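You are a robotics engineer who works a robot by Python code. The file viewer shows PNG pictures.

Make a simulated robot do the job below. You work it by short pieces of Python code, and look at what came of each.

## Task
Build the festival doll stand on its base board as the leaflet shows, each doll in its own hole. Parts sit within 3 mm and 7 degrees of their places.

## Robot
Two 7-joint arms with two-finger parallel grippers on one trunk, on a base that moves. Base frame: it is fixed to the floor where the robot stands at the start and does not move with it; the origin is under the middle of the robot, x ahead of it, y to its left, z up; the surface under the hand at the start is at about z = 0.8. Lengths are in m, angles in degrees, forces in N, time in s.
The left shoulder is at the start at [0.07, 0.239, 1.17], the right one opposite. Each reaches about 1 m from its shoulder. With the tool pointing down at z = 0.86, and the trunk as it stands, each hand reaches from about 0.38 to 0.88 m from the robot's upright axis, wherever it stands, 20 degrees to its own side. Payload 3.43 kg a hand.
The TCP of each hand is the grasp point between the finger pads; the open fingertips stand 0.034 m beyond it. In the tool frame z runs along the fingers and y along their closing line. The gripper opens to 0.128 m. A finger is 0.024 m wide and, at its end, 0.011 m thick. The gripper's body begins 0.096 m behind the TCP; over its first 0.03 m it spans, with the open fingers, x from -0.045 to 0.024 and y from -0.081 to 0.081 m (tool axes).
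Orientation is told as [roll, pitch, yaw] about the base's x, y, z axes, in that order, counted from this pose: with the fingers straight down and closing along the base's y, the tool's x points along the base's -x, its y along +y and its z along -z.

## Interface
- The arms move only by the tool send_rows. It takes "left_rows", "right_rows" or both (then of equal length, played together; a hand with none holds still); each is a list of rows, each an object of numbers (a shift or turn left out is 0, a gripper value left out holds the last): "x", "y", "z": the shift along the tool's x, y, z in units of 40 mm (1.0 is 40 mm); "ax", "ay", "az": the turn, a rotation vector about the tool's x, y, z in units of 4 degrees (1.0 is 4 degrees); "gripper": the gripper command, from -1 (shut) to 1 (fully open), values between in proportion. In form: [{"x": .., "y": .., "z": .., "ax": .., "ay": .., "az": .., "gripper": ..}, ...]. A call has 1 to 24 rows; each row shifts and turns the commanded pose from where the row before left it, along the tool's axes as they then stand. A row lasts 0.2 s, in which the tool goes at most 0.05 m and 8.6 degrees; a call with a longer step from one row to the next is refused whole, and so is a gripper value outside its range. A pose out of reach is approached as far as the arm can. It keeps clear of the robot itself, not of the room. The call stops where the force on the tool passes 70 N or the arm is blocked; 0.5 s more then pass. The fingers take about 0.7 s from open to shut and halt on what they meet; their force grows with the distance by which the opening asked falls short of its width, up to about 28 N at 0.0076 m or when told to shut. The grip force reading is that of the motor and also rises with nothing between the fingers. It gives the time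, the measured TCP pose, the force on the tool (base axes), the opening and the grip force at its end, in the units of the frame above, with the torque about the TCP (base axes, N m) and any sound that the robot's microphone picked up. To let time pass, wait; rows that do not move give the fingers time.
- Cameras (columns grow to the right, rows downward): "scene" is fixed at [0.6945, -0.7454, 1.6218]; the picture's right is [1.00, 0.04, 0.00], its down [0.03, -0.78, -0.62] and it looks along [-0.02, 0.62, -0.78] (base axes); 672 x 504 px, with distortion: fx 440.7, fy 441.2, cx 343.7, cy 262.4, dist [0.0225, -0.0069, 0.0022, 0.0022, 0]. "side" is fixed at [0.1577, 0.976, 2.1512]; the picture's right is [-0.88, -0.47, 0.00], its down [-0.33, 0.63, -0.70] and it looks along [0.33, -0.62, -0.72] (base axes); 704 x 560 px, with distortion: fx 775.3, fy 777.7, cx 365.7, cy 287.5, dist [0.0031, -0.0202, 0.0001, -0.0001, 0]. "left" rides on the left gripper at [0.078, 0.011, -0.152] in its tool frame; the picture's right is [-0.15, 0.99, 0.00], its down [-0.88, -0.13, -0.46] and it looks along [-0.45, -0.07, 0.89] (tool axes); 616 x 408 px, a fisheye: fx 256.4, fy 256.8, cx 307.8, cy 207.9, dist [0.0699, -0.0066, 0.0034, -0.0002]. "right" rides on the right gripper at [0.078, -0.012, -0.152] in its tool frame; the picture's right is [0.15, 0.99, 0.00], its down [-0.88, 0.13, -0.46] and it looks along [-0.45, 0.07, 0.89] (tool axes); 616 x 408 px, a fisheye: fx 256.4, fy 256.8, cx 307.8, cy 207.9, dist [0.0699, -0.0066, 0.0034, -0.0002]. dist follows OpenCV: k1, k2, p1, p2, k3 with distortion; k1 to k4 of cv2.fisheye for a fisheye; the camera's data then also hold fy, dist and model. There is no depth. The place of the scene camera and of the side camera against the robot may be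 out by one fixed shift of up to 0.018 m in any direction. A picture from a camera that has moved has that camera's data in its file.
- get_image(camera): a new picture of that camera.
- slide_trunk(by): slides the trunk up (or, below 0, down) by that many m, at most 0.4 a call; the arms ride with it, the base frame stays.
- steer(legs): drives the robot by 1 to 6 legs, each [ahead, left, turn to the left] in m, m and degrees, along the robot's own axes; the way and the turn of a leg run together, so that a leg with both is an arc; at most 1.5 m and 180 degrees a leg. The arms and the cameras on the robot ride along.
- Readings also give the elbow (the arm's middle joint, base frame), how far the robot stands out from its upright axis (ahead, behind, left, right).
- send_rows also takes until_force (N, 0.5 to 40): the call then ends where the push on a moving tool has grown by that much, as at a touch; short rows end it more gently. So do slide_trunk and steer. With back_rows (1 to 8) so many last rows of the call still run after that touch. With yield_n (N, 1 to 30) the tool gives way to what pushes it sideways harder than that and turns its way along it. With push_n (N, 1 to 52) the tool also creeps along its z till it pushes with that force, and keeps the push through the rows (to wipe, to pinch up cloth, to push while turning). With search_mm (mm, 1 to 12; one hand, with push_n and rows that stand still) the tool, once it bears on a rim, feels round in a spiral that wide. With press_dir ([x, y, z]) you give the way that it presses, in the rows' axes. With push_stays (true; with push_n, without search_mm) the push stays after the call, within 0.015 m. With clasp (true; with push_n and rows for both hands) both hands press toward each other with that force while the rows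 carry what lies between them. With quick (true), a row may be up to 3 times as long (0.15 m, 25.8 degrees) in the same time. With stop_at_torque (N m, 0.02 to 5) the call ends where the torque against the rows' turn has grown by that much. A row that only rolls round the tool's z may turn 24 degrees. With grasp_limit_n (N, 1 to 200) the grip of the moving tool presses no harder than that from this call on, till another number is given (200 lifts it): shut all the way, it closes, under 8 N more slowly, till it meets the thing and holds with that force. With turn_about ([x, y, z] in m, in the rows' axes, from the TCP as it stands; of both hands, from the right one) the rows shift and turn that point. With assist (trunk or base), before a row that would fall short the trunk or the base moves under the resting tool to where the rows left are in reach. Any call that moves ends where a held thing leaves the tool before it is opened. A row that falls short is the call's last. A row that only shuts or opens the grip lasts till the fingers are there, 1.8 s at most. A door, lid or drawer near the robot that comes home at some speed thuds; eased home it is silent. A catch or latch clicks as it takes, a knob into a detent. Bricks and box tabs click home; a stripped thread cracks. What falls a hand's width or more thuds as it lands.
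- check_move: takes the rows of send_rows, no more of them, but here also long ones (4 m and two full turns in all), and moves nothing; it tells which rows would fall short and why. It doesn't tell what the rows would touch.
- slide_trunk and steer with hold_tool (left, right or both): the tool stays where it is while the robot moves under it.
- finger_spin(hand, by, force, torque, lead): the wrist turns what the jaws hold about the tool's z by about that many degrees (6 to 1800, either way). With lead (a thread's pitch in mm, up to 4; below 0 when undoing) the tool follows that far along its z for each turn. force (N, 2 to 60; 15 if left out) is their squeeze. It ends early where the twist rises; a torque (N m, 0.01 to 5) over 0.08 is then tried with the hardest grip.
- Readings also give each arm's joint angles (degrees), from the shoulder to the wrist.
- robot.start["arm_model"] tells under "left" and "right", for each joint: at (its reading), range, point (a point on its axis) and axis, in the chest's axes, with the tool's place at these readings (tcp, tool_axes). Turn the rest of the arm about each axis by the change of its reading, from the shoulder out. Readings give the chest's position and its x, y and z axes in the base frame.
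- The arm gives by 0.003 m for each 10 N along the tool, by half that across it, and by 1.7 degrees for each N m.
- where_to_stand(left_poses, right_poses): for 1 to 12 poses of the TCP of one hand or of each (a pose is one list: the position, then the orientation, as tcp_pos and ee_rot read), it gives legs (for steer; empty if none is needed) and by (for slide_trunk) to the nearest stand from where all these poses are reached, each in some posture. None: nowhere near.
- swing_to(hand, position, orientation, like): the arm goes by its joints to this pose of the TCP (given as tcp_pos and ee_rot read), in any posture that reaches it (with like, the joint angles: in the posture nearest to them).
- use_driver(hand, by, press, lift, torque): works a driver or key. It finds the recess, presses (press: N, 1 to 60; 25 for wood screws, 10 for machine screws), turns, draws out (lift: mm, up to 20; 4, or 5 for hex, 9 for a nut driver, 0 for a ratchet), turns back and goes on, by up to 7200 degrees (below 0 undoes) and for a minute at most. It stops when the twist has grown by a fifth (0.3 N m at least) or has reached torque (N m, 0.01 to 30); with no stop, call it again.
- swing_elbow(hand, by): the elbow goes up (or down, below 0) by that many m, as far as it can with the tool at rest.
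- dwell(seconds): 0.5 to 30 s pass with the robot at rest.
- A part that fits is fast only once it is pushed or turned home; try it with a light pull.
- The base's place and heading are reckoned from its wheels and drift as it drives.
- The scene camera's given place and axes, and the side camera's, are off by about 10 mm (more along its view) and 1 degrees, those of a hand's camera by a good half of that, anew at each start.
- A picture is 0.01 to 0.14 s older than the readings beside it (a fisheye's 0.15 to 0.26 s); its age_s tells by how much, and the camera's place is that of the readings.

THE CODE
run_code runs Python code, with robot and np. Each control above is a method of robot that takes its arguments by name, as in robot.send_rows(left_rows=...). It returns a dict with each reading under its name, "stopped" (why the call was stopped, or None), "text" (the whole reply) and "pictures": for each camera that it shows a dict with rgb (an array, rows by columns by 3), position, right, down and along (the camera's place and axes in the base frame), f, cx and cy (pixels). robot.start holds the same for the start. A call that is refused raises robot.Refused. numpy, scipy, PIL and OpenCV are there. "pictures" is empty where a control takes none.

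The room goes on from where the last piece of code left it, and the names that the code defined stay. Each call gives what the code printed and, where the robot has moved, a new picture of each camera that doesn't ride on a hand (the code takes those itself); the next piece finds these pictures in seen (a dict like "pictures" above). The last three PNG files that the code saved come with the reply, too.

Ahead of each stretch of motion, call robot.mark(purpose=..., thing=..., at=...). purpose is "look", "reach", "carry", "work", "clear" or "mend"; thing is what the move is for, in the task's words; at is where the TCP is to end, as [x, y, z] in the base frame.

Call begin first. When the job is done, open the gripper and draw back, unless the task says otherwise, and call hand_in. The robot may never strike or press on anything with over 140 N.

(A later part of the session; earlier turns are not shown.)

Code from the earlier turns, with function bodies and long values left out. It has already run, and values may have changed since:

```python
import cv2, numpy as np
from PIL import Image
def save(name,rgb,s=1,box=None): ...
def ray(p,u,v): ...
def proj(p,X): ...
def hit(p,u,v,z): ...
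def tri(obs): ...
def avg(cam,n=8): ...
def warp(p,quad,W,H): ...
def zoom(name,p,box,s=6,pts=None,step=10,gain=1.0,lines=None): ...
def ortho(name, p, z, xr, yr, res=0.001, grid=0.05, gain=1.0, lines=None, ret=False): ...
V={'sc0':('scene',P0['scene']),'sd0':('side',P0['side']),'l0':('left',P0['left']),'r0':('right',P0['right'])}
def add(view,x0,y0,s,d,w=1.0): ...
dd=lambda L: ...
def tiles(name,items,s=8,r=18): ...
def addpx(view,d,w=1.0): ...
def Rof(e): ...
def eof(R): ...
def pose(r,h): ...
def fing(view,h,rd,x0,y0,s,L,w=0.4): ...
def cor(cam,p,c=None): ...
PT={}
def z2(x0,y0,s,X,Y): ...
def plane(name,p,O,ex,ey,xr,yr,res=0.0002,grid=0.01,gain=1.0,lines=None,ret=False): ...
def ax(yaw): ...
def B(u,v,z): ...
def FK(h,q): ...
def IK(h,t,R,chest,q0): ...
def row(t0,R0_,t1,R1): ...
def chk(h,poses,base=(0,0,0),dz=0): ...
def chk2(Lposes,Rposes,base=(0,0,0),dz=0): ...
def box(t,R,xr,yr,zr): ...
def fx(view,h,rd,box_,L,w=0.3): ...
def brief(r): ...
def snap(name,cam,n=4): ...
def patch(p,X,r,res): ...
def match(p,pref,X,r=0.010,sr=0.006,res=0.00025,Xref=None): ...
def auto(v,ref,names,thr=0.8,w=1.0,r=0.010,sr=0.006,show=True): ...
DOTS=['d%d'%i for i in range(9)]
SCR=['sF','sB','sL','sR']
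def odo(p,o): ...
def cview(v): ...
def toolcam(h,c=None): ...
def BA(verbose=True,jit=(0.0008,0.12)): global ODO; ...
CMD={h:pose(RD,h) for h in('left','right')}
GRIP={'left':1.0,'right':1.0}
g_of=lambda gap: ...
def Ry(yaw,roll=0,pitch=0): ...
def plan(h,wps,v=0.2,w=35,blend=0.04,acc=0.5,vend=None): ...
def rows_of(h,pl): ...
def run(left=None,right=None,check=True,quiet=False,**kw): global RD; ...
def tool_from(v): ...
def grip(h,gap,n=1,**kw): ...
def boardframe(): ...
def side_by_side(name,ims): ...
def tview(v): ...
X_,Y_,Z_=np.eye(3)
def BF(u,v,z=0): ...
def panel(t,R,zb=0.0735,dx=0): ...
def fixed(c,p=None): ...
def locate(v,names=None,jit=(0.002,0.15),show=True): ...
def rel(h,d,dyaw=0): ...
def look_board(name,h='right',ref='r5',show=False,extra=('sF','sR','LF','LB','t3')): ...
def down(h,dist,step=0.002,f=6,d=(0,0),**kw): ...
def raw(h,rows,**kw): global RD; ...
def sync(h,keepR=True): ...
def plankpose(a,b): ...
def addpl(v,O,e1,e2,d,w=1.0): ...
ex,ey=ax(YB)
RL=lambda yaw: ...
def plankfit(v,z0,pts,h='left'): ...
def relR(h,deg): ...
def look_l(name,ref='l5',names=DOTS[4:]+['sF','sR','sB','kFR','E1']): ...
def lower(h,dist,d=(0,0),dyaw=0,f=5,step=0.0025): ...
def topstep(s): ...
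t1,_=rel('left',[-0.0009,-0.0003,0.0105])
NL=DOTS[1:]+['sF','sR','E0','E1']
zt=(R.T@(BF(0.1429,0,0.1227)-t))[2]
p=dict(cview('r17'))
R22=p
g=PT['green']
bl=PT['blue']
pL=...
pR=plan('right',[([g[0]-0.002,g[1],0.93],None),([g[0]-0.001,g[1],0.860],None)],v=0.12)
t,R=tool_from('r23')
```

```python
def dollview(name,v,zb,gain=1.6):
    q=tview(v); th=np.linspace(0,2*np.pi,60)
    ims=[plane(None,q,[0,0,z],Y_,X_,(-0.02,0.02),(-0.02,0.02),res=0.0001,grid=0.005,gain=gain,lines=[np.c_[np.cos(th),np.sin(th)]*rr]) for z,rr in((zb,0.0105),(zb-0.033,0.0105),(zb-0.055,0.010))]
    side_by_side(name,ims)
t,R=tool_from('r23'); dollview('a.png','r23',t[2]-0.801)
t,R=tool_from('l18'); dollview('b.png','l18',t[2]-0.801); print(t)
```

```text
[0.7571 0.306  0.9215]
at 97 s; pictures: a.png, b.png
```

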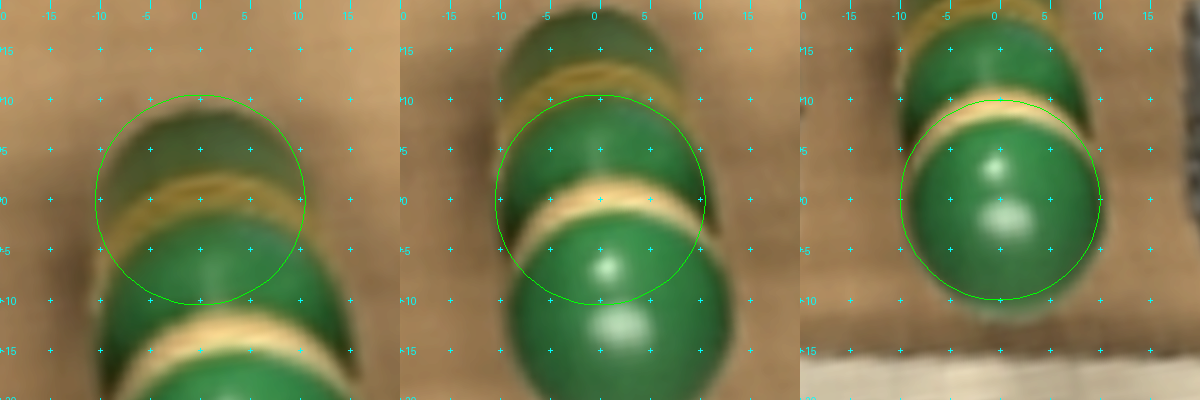

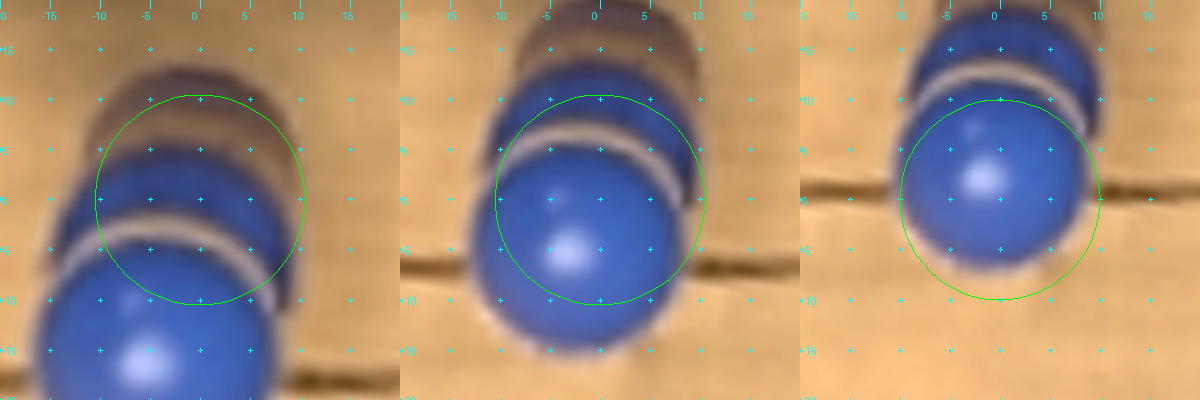

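```python
t1,_=rel('right',[-0.001,0.0006,0.0045])
r=run(right=[(t1,CMD['right'][1],g_of(0.036))],check=False)
r=grip('right',None)
snap('r24','right'); t,R=tool_from('r24'); ZB=t[2]-0.801; print(ZB)
HOLE={'green':(0.0475,-0.052,0.0427),'white':(0.0475,0,0.0427),'blue':(0.0475,0.052,0.0427),'black':(0.095,0.026,0.0827),'pink':(0.095,-0.026,0.0827),'orange':(0.143,0,0.1227)}
hg=BF(*HOLE['green']); t,R=CMD['right']
robot.mark(purpose='carry',thing='green doll',at=[hg[0],hg[1],0.91])
if abs(r['right_finger_gap']-0.02)<0.004:
    r=run(right=plan('right',[([t[0]-0.003,t[1],0.95],None),([0.615,-0.35,0.985],None),([hg[0]-0.001,hg[1],0.975],None),([hg[0],hg[1],hg[2]+ZB+0.011],None)],blend=0.035))
    snap('r25','right')
    zoom('a.png',V['r25'][1],(150,0,560,310),3,step=20,pts=proj(cview('r25'),np.array([PT[k] for k in DOTS+SCR+['E0','E1']]+[BF(*h) for h in HOLE.values()])))
    dollview('b.png','r25',ZB)
```

```text
t 97.7 rows 1 stopped: None
  right [ 0.7007 -0.4385  0.856 ] [-0.1, 0.1, -8.2] err mm [ 0.2 -0.3  0.5] F [-0.2, 0.5, 0.6] T [0.03, 0.02, 0.01] gap 0.0357 0.1 elbow [0.3937, -0.5695, 1.1602] q [  68.   59.  -83.   96. -103.   79. -142.]
  > right joints allow a turn about the tool's z of: [320.0, -30.0]
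t 98.3 rows 1 stopped: None
  right [ 0.7005 -0.4391  0.8549] [-0.1, 0.1, -8.3] err mm [-0.  -0.9 -0.6] F [0.0, 0.1, 1.0] T [0.01, 0.01, 0.02] gap 0.0204 28.3 elbow [0.3937, -0.5695, 1.1602] q [  68.   59.  -83.   96. -103.   79. -142.]
  > right joints allow a turn about the tool's z of: [320.0, -30.0]
0.054702691908370515
t 101.3 rows 12 stopped: None
  right [ 0.573  -0.2528  0.9283] [-0.1, 0.1, -8.3] err mm [-1.1  0.4 -0.6] F [0.1, 0.2, 0.2] T [0.0, 0.01, 0.03] gap 0.0204 27.5 elbow [0.4245, -0.5554, 1.1689] q [  71.   55.  -83.  134. -104.   91. -102.]
  > right joints allow a turn about the tool's z of: [280.0, -70.0]
at 101 s; pictures: scene, side, a.png, b.png
```

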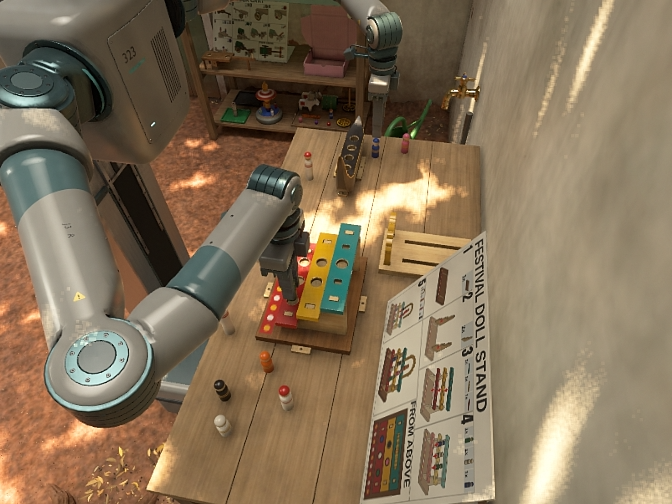

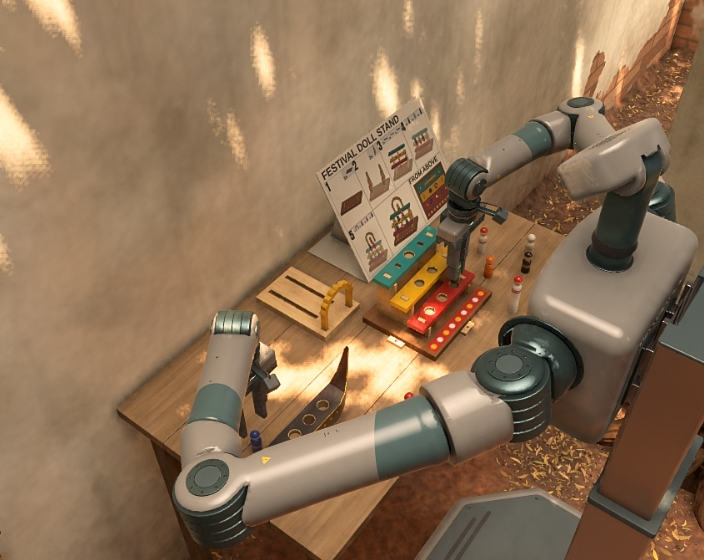

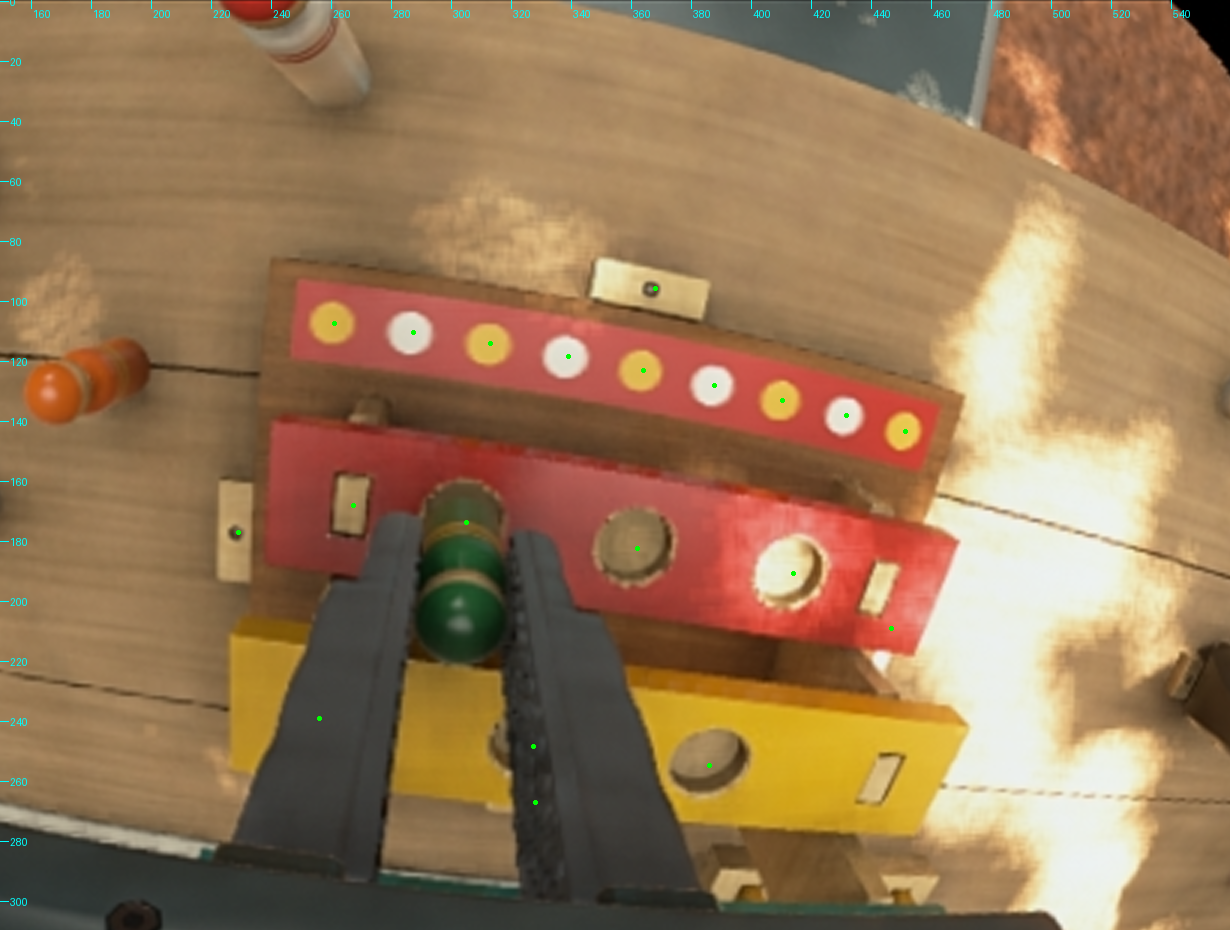

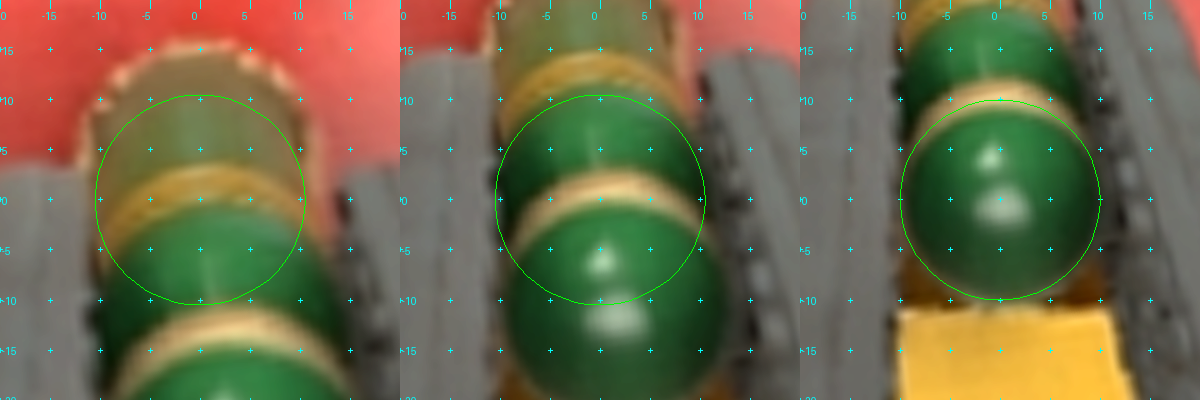

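```python
auto('r25','r5',DOTS,r=0.011,show=False); auto('r25','r5',['sF','sR'],r=0.006,thr=0.7,show=False)
add('r25',150,0,3,dict(E0=(350,505)),0.6)
t,R=locate('r25'); print(t,eof(R))
th=np.linspace(0,2*np.pi,60); circ=lambda c,rr: np.c_[np.cos(th),np.sin(th)]*rr+c
p=cview('r25')
i1=plane(None,p,BF(0.0475,0,0.0427),-ey,ex,(-0.1,0.1),(-0.025,0.025),res=0.00015,grid=0.005,lines=[circ([v,0],0.013) for v in(-0.052,0,0.052)])
i2=plane(None,p,BF(0.095,0,0.0827),-ey,ex,(-0.1,0.1),(-0.025,0.025),res=0.00015,grid=0.005,lines=[circ([v,0],0.013) for v in(-0.026,0.026)])
i3=plane(None,cview('l15'),BF(0.095,0,0.0827),-ey,ex,(-0.1,0.1),(-0.025,0.025),res=0.00015,grid=0.005,lines=[circ([v,0],0.013) for v in(-0.026,0.026)])
def stack(name,ims):
    o=Image.new('RGB',(max(i.width for i in ims),sum(i.height for i in ims))); y=0
    for i in ims: o.paste(i,(0,y)); y+=i.height
    o.save(name)
stack('a.png',[i1,i2,i3])
print(R.T@(BF(*HOLE['green'])-t))
```

```text
r25 n 12 rms 0.11 max 0.31 E0 [1.4 0.  0.2] [ 0.01 -0.07  0.05]
[ 0.5739 -0.2533  0.9281] [-0.1791  0.1505 -8.5186]
[-0.0003  0.0003  0.0649]
at 101 s; pictures: a.png
```

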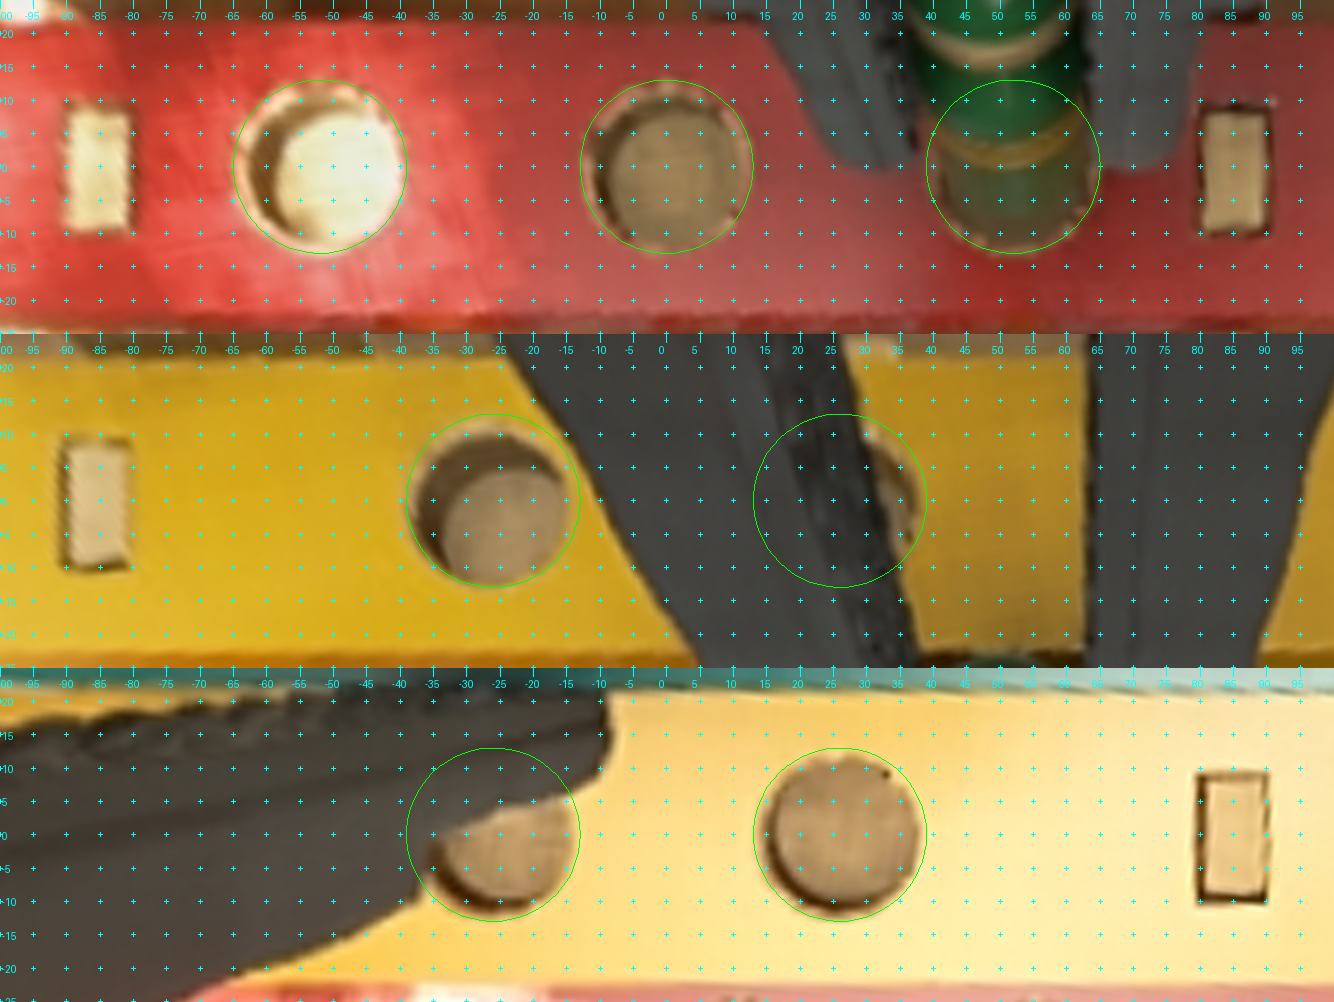

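```python
for k in('green','white','blue'): HOLE[k]=(0.0472,*HOLE[k][1:])
r=lower('right',0.028,f=4,step=0.003)
def look_r(name,ref='r25',names=DOTS+['sF','sR','E0']):
    snap(name,'right'); auto(name,ref,names,r=0.009,thr=0.85,show=False); return locate(name)
t,R=look_r('r26'); e=R.T@(BF(*HOLE['green'])-t); print(e,'depth',ZB-e[2])
dollview('a.png','r26',ZB)
```

```text
t 103.8 rows 10 stopped: stopped in row 10 (right hand): the force on the tool changed by as much as was asked; the commanded pose now lies on the row's line, as far along as the tool got
  right [ 0.5736 -0.2535  0.9077] [0.0, 0.2, -8.3] err mm [0. 0. 0.] F [-0.2, 0.3, -1.0] T [0.05, 0.02, -0.02] gap 0.0204 28.5 elbow [0.4224, -0.5566, 1.1571] q [  69.   55.  -84.  133. -107.   90. -102.]
  > right joints allow a turn about the tool's z of: [280.0, -70.0]
  > stopped in row 10 (right hand): the force on the tool changed by as much as was asked; the commanded pose now lies on the row's line, as far along as the tool got
r26 n 12 rms 0.06 max 0.12 d3 [ 1.  -0.5  1. ] [ 0.02 -0.05 -0.05]
[0.0002 0.0002 0.0436] depth 0.011111369207865998
at 104 s; pictures: scene, side, a.png
```

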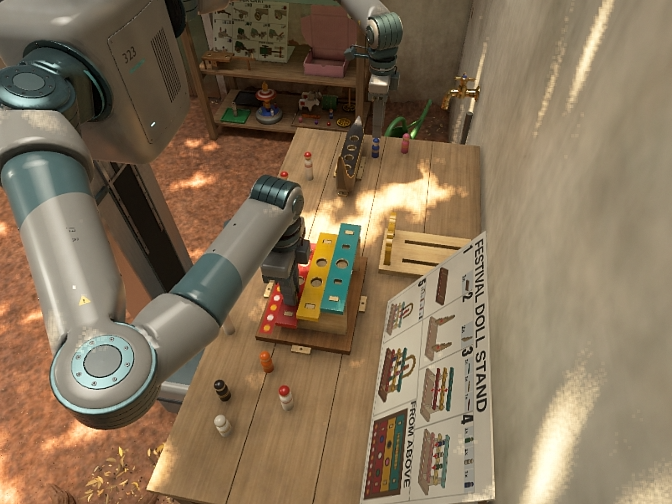

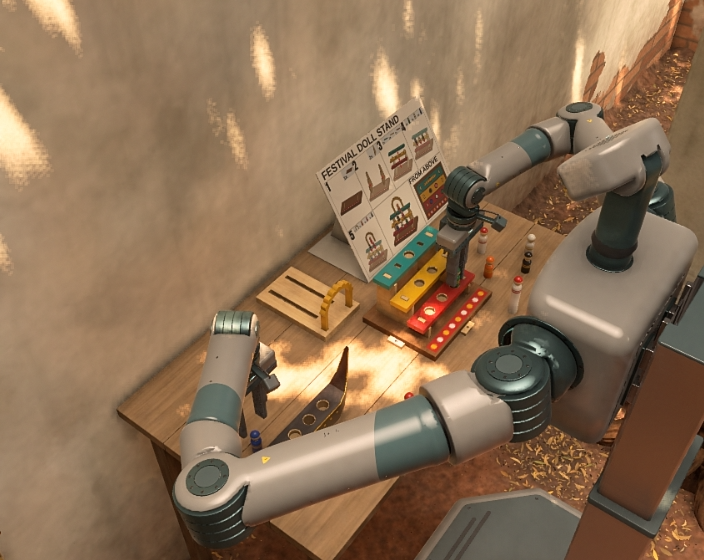

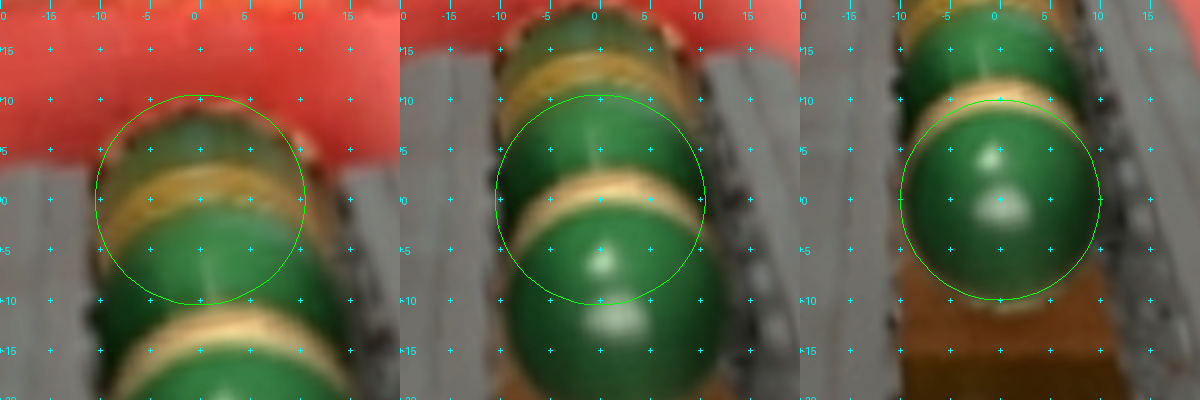

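```python
robot.mark(purpose='clear',thing='green doll',at=[0.574,-0.253,0.97])
r=grip('right',0.034); sync('right')
w=PT['white']; t,R=CMD['right']; print(w)
pl=plan('right',[([t[0],t[1],0.985],None),([w[0]+0.005,w[1]+0.01,0.975],Ry(-8.5),0.044),([w[0],w[1],0.93],None),([w[0],w[1],0.862],None)],blend=0.025)
robot.mark(purpose='reach',thing='white doll',at=[w[0],w[1],0.856])
r=run(right=pl)
snap('r27','right'); t,R=tool_from('r27'); print(t)
dollview('a.png','r27',t[2]-0.801,gain=1.2)
zoom('b.png',V['r27'][1],(0,0,616,408),2,step=50)
```

```text
t 104.4 rows 1 stopped: None
  right [ 0.5733 -0.2535  0.9079] [0.0, 0.2, -8.4] err mm [-0.3  0.   0.2] F [-0.5, -0.2, 0.5] T [-0.01, 0.03, 0.01] gap 0.0343 0.0 elbow [0.4224, -0.5566, 1.1571] q [  69.   55.  -84.  133. -107.   90. -102.]
  > right joints allow a turn about the tool's z of: [280.0, -70.0]
[ 0.4713 -0.5025  0.8569]
t 108.1 rows 14 stopped: None
  right [ 0.4709 -0.5025  0.8627] [0.0, 0.0, -8.4] err mm [-0.4 -0.   0.7] F [0.1, 0.0, 0.1] T [0.03, 0.02, 0.0] gap 0.0435 0.0 elbow [0.183, -0.6183, 1.2399] q [  58.   90.  -85.  123. -106.   67. -144.]
  > right joints allow a turn about the tool's z of: [310.0, -20.0]
[ 0.4712 -0.5044  0.8629]
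at 108 s; pictures: scene, side, a.png, b.png
```

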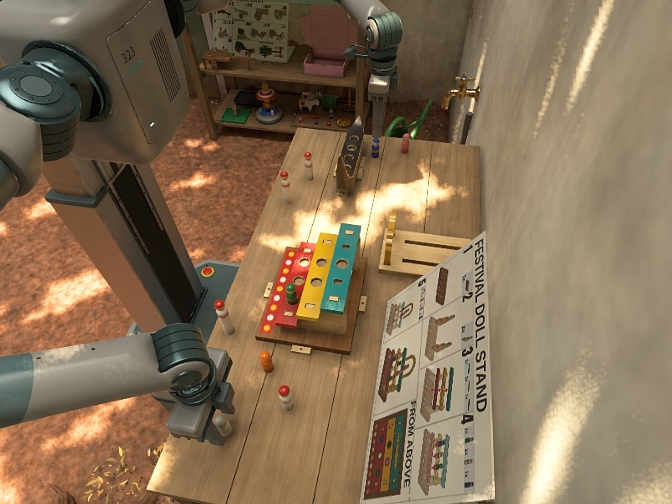

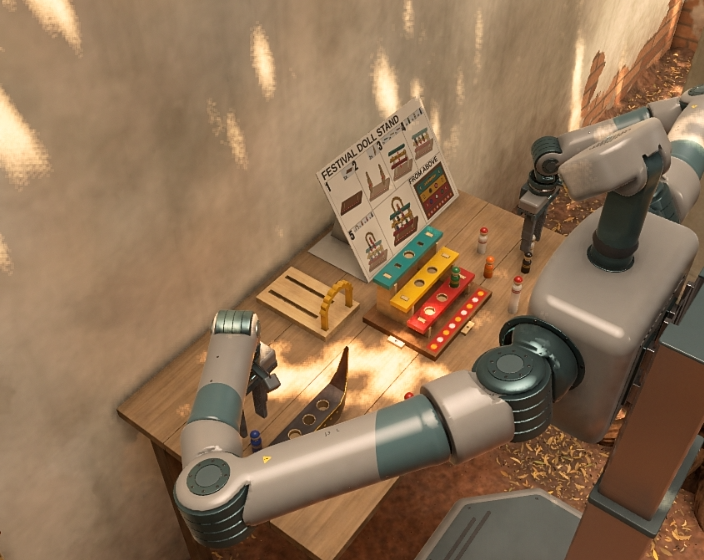

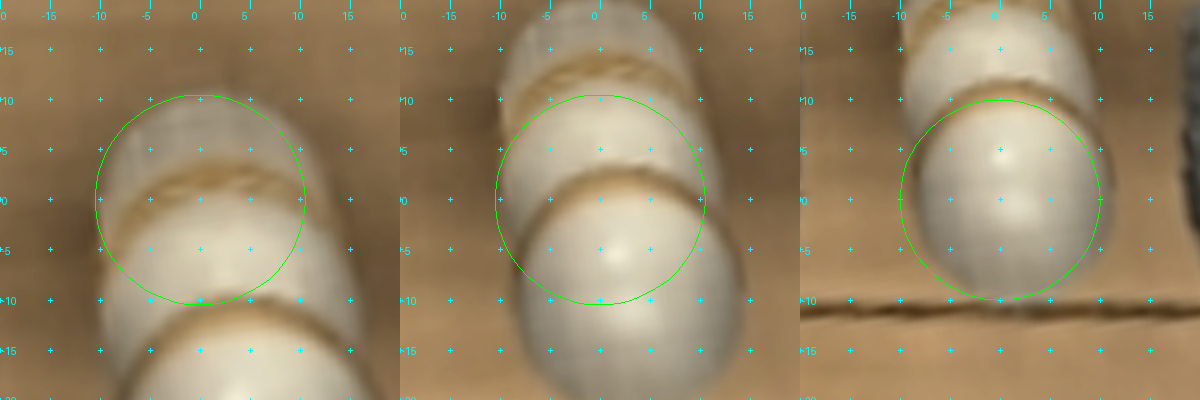

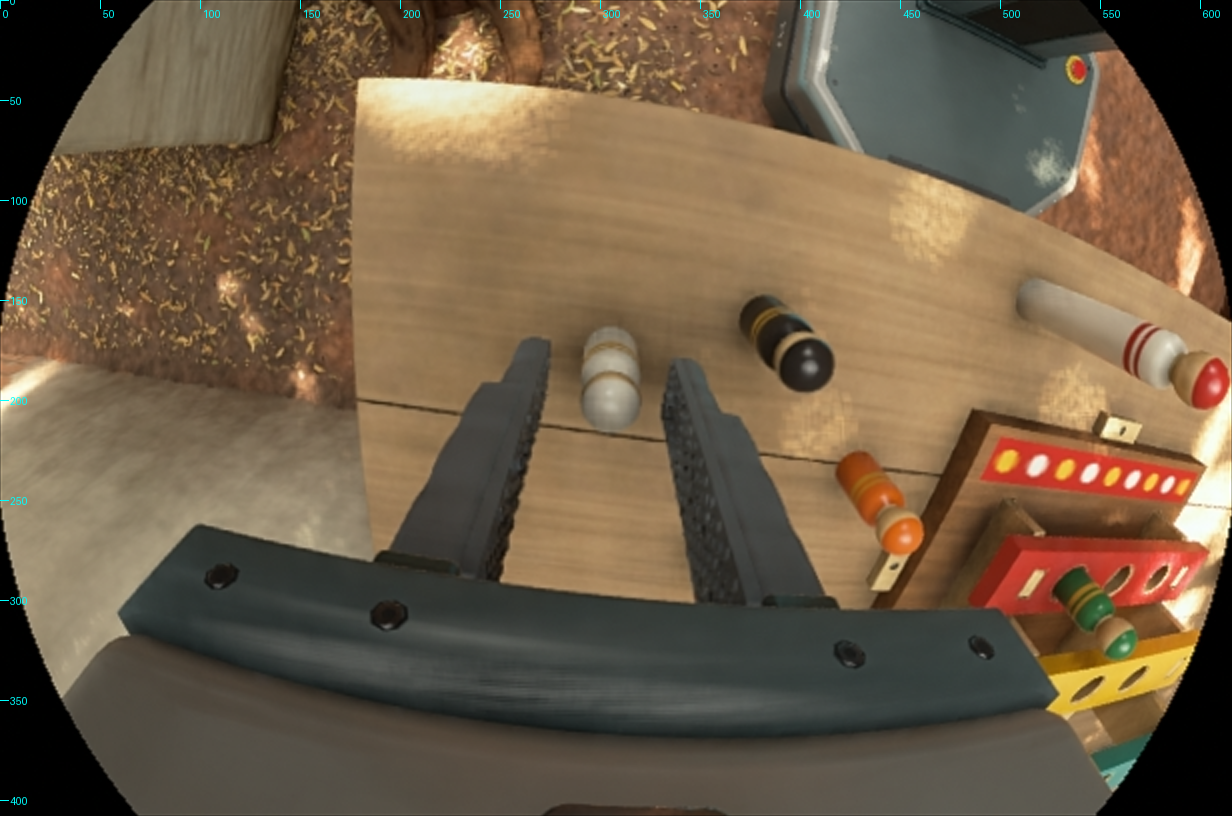

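```python
t1,_=rel('right',[0.0,0.0011,0.006])
r=run(right=[(t1,CMD['right'][1],g_of(0.036))],check=False)
r=grip('right',None)
snap('r28','right'); t,R=tool_from('r28'); ZB=t[2]-0.801; print(ZB)
hg=BF(*HOLE['white']); t,R=CMD['right']
robot.mark(purpose='carry',thing='white doll',at=[hg[0],hg[1],0.908])
if abs(r['right_finger_gap']-0.02)<0.004:
    r=run(right=plan('right',[([t[0]+0.003,t[1],0.96],None),([0.535,-0.36,1.005],None),([hg[0]-0.002,hg[1],1.005],None),([hg[0],hg[1],hg[2]+ZB+0.010],None)],blend=0.03))
    t,R=look_r('r29'); e=R.T@(BF(*HOLE['white'])-t); print(e,'gap',e[2]-ZB)
    dollview('b.png','r29',ZB,gain=1.1)
    plane('a.png',tview('r29'),[0,0,e[2]],Y_,X_,(-0.07,0.07),(-0.025,0.025),res=0.00012,grid=0.005,lines=[circ([e[1]+v,e[0]],0.0128) for v in(-0.052,0,0.052)])
```

```text
t 108.9 rows 1 stopped: None
  right [ 0.4718 -0.5021  0.8562] [0.0, 0.1, -8.4] err mm [ 0.3 -0.7  0.2] F [0.5, 0.1, -0.7] T [0.01, 0.02, 0.02] gap 0.0358 0.2 elbow [0.183, -0.6189, 1.2334] q [  57.   89.  -85.  123. -107.   67. -143.]
  > right joints allow a turn about the tool's z of: [310.0, -20.0]
t 109.5 rows 1 stopped: None
  right [ 0.4725 -0.5023  0.8564] [0.0, 0.1, -8.4] err mm [ 1.  -0.9  0.4] F [0.3, -0.1, -0.7] T [0.04, 0.05, 0.01] gap 0.0205 28.2 elbow [0.1853, -0.6214, 1.2392] q [  57.   90.  -85.  123. -106.   67. -143.]
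  > right joints allow a turn about the tool's z of: [310.0, -20.0]
0.056481283935696625
t 113.6 rows 15 stopped: None
  right [ 0.5804 -0.2012  0.929 ] [0.0, 0.1, -8.4] err mm [-1.1  0.5 -0.7] F [0.7, 0.1, -0.6] T [0.0, 0.01, -0.02] gap 0.0202 27.8 elbow [0.4715, -0.5223, 1.1526] q [  71.   47.  -83.  134. -105.   94.  -95.]
  > right joints allow a turn about the tool's z of: [270.0, -80.0]
r29 n 11 rms 0.07 max 0.11 d3 [ 0.8  0.1 -1. ] [-0.   -0.01  0.08]
[-0.0001 -0.0014  0.0656] gap 0.009117964750694721
at 114 s; pictures: scene, side, b.png, a.png
```

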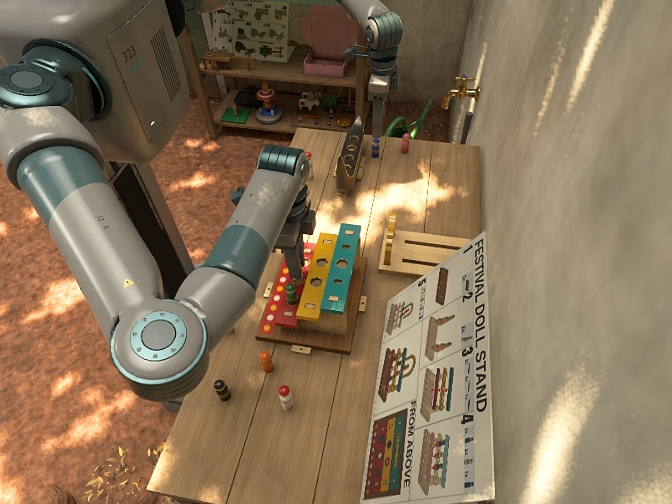

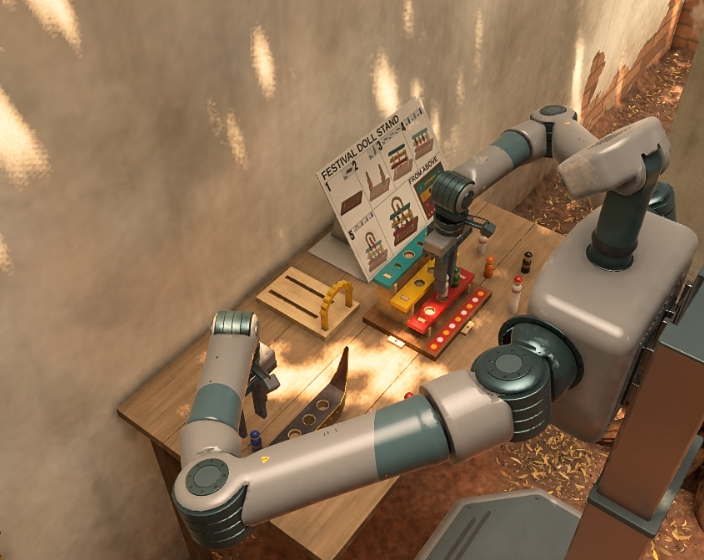

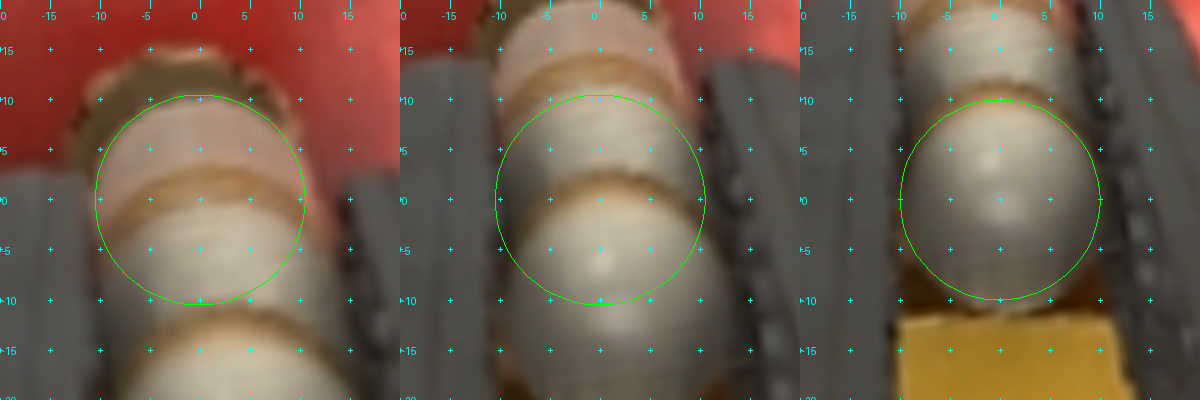

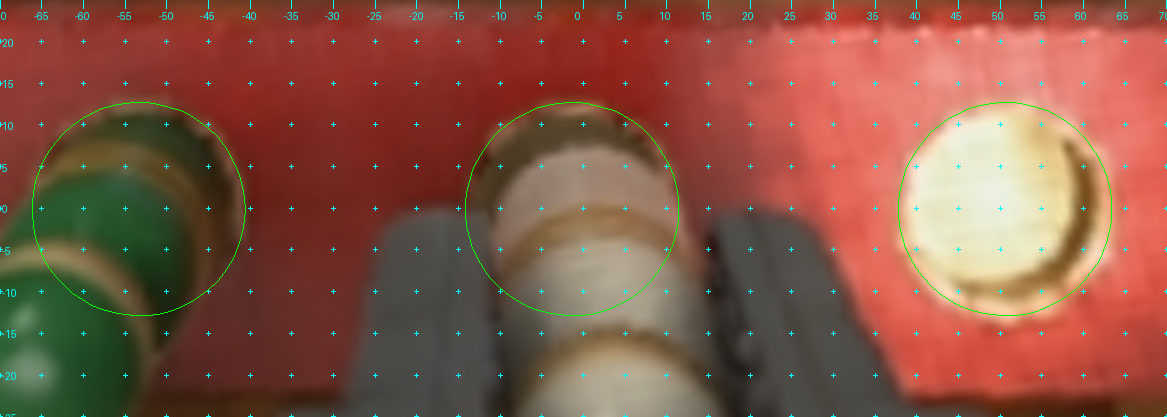

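```python
r=lower('right',0.027,d=(0.0001,-0.0014),f=4,step=0.003)
t,R=look_r('r30','r29'); e=R.T@(BF(*HOLE['white'])-t); print(e,'depth',ZB-e[2])
dollview('a.png','r30',ZB,gain=1.1)
```

```text
t 115.9 rows 9 stopped: stopped in row 9 (right hand): the force on the tool changed by as much as was asked; the commanded pose now lies on the row's line, as far along as the tool got
  right [ 0.5805 -0.2026  0.9071] [-0.1, 0.2, -8.3] err mm [0. 0. 0.] F [-0.2, 0.2, -0.9] T [-0.01, 0.0, -0.01] gap 0.0202 27.8 elbow [0.4685, -0.5195, 1.1439] q [  68.   47.  -84.  132. -108.   92.  -96.]
  > right joints allow a turn about the tool's z of: [270.0, -80.0]
  > stopped in row 9 (right hand): the force on the tool changed by as much as was asked; the commanded pose now lies on the row's line, as far along as the tool got
r30 n 11 rms 0.07 max 0.14 E0 [1.1 1.7 0.9] [-0.01  0.01  0.03]
[0.0001 0.0007 0.0444] depth 0.012127477342492747
at 116 s; pictures: scene, side, a.png
```

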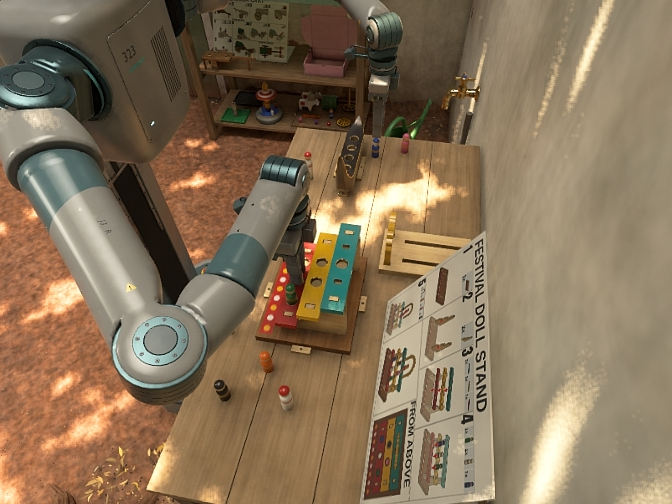

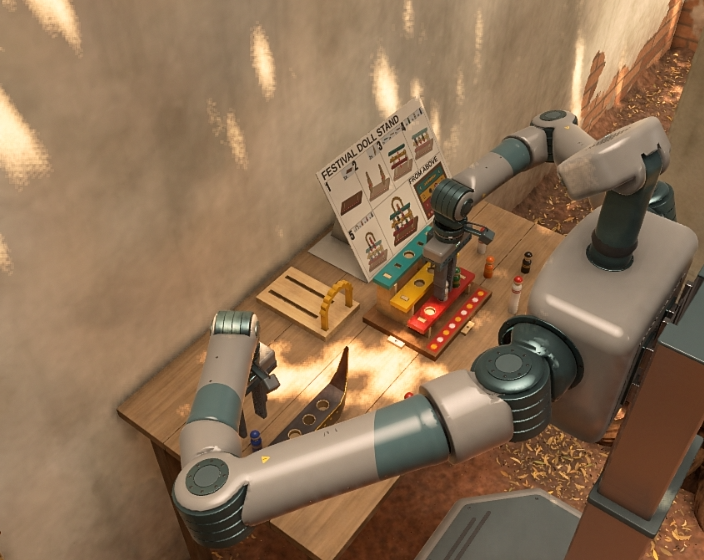

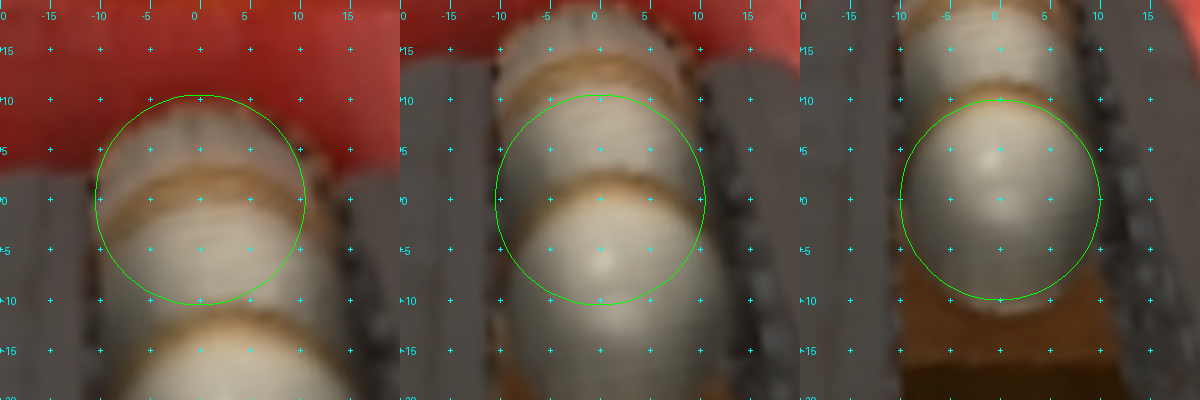

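```python
robot.mark(purpose='clear',thing='white doll',at=[0.581,-0.202,0.98])
r=grip('right',0.031); sync('right')
k=PT['black']; t,R=CMD['right']; print(k)
pR=plan('right',[([t[0],t[1],0.99],None),([k[0]+0.012,k[1]+0.012,0.985],Ry(-8.5),0.044),([k[0],k[1],0.93],None),([k[0],k[1],0.862],None)],blend=0.025)
t1,_=rel('left',[0.003,-0.0011,0]); t1[2]=0.861
pL=plan('left',[(t1,None)],v=0.1)
robot.mark(purpose='reach',thing='blue doll',at=[bl[0],bl[1],0.856])
r=run(right=pR,left=[(*CMD['left'],GRIP['left'])]*(len(pR)-len(pL))+pL)
snap('r31','right'); t,R=tool_from('r31'); print(t)
dollview('a.png','r31',t[2]-0.801,gain=1.8)
snap('l19','left'); t,R=tool_from('l19'); print(t)
dollview('b.png','l19',t[2]-0.801,gain=1.5)
```

```text
t 116.4 rows 1 stopped: None
  right [ 0.5804 -0.2023  0.9074] [-0.2, 0.2, -8.3] err mm [-0.1  0.3  0.3] F [-0.3, 0.1, 0.6] T [0.01, 0.0, -0.03] gap 0.0306 0.2 elbow [0.4685, -0.5195, 1.1439] q [  68.   47.  -84.  132. -108.   92.  -96.]
  > right joints allow a turn about the tool's z of: [270.0, -80.0]
[ 0.4567 -0.4377  0.8561]
t 119.6 rows 14 stopped: None
  left [0.7549 0.3062 0.862 ] [-0.1, -0.3, -8.7] err mm [2.5 0.7 1. ] F [0.2, 0.5, -0.8] T [0.0, 0.01, 0.02] gap 0.0448 0.0 elbow [0.5741, 0.5884, 1.1756] q [  72.   58.  -91.  111. -105.   78. -125.]
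  right [ 0.4581 -0.4408  0.8615] [-0.2, -0.1, -8.2] err mm [ 1.4 -3.1 -0.5] F [0.6, -0.4, 0.0] T [0.02, 0.01, 0.0] gap 0.0435 0.0 elbow [0.1991, -0.6187, 1.2264] q [  55.   87.  -84.  133. -112.   70. -131.]
  > left joints allow a turn about the tool's z of: [50.0, -300.0]
  > right joints allow a turn about the tool's z of: [300.0, -40.0]
[ 0.4572 -0.4403  0.8623]
[0.7543 0.3055 0.8623]
at 120 s; pictures: scene, side, a.png, b.png
```

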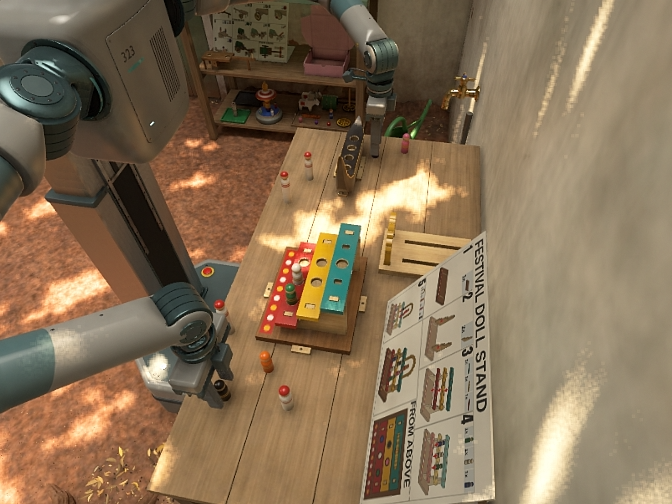

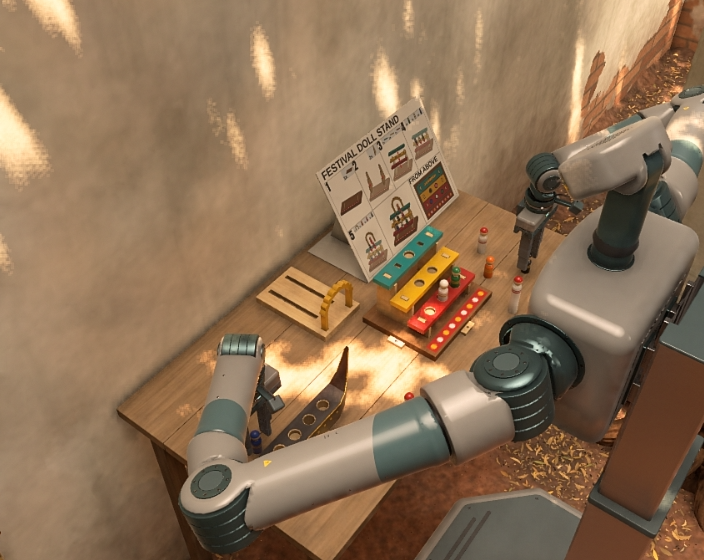

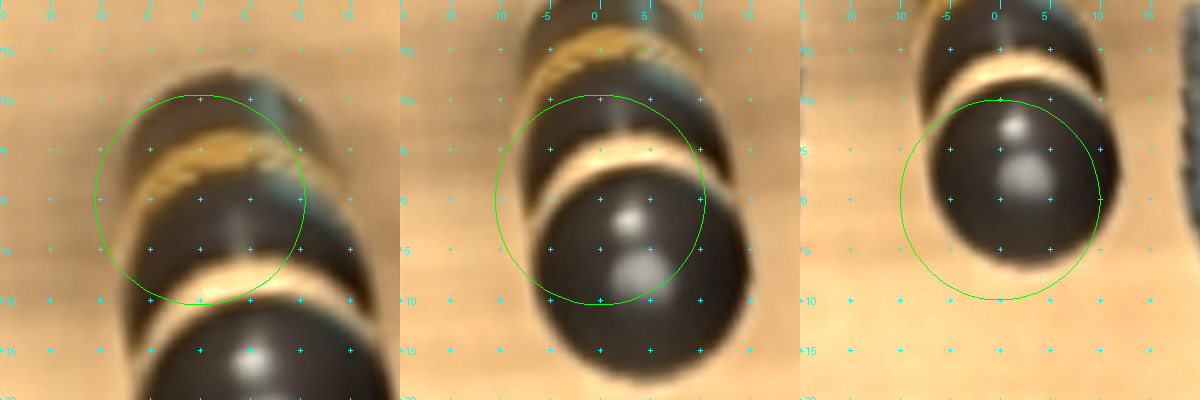

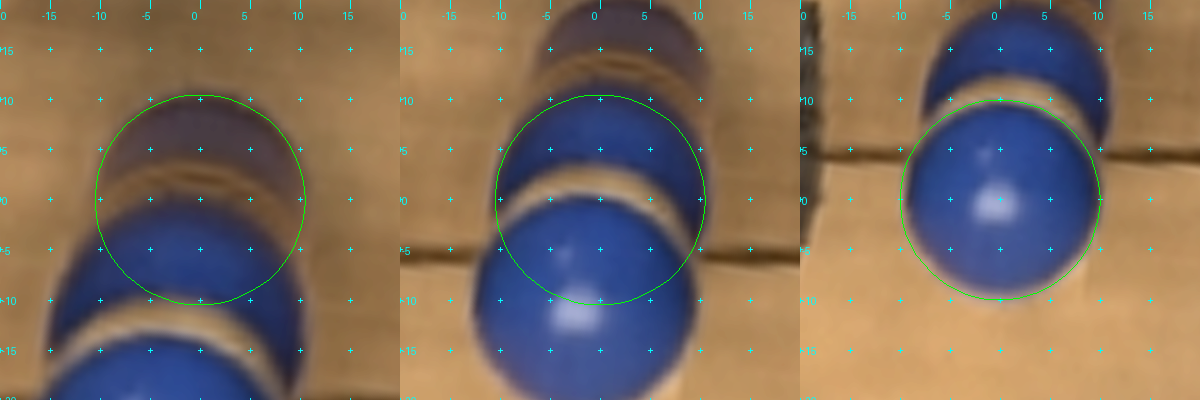

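```python
tr,_=rel('right',[0.0028,0.0023,0.0055]); tl,_=rel('left',[0.0003,0.0001,0.0055])
r=run(right=[(tr,CMD['right'][1],g_of(0.036))],left=[(tl,CMD['left'][1],g_of(0.036))],check=False)
r=run(right=[(*CMD['right'],-1.0)],left=[(*CMD['left'],-1.0)],check=False)
snap('r32','right'); ZBr=tool_from('r32')[0][2]-0.801
snap('l20','left'); ZBl=tool_from('l20')[0][2]-0.801; print(ZBr,ZBl)
hg=BF(*HOLE['blue']); t,R=CMD['left']
robot.mark(purpose='carry',thing='blue doll',at=[hg[0],hg[1],0.908])
if abs(r['left_finger_gap']-0.02)<0.004:
    r=run(left=plan('left',[([t[0]+0.003,t[1],0.96],None),([0.75,0.10,1.025],None),([hg[0]-0.002,hg[1]+0.004,1.02],RL(-8.3)),([hg[0],hg[1],hg[2]+ZBl+0.010],None)],blend=0.04))
    snap('l21','left'); auto('l21','r25',DOTS+['sF'],r=0.009,thr=0.85,show=True)
    t,R=locate('l21'); e=R.T@(BF(*HOLE['blue'])-t); print(e,'gap',e[2]-ZBl)
    dollview('b.png','l21',ZBl,gain=1.1)
    plane('a.png',tview('l21'),[0,0,e[2]],Y_,X_,(-0.07,0.07),(-0.025,0.025),res=0.00012,grid=0.005,lines=[circ([e[1]+v,e[0]],0.0128) for v in(-0.052,0)])
```

```text
t 120.5 rows 1 stopped: None
  left [0.756  0.3056 0.857 ] [0.0, -0.3, -8.7] err mm [ 3.8 -0.   1.5] F [0.1, 0.6, -0.3] T [0.02, 0.0, 0.01] gap 0.0362 0.0 elbow [0.577, 0.5898, 1.1701] q [  71.   57.  -91.  111. -106.   78. -125.]
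  right [ 0.4546 -0.438   0.8579] [-0.2, -0.1, -8.2] err mm [ 0.4 -3.   1.4] F [-0.3, -0.3, -0.3] T [-0.02, -0.02, -0.01] gap 0.0354 0.0 elbow [0.2, -0.6172, 1.2262] q [  54.   87.  -85.  133. -113.   69. -130.]
  > left joints allow a turn about the tool's z of: [50.0, -300.0]
  > right joints allow a turn about the tool's z of: [300.0, -40.0]
t 121.1 rows 1 stopped: None
  left [0.7558 0.3053 0.8568] [0.0, -0.3, -8.7] err mm [ 3.6 -0.3  1.3] F [-0.2, 0.9, 2.2] T [0.03, 0.01, -0.03] gap 0.0205 28.2 elbow [0.579, 0.5873, 1.168] q [  71.   57.  -91.  111. -106.   78. -125.]
  right [ 0.4544 -0.4376  0.858 ] [-0.2, 0.0, -8.2] err mm [ 0.2 -2.6  1.5] F [-0.2, -0.2, 0.6] T [0.02, 0.0, -0.01] gap 0.0204 28.2 elbow [0.1997, -0.6177, 1.224] q [  54.   87.  -85.  133. -113.   70. -130.]
  > left joints allow a turn about the tool's z of: [50.0, -300.0]
  > right joints allow a turn about the tool's z of: [300.0, -40.0]
0.05690552423802209 0.05603678099649301
t 126.4 rows 20 stopped: None
  left [ 0.5909 -0.1507  0.9307] [-0.2, -0.3, -8.6] err mm [ 1.7 -0.4  1.4] F [-0.3, 0.9, -0.9] T [0.03, -0.01, -0.03] gap 0.0205 27.8 elbow [0.6937, 0.176, 1.178] q [  79.   -2.  -94.  103. -102.   89.  -75.]
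  > left joints allow a turn about the tool's z of: [90.0, -250.0]
l21 d0(0.2,1.7|0.98) d1(0.2,1.7|0.99) d2(0.3,2.0|0.99) d3(0.3,1.9|0.99) d4(0.3,2.1|0.99) d5(0.3,2.1|0.99) d6(0.3,2.2|0.99) d7(0.3,2.3|0.99) d8(0.3,2.6|0.98) sF(0.4,2.3|0.96)
l21 n 10 rms 0.11 max 0.28 sF [-1.7  0.6 -0.7] [ 0.01 -0.04 -0.02]
[0.0022 0.0003 0.0681] gap 0.012086058954435444
at 126 s; pictures: scene, side, b.png, a.png
```

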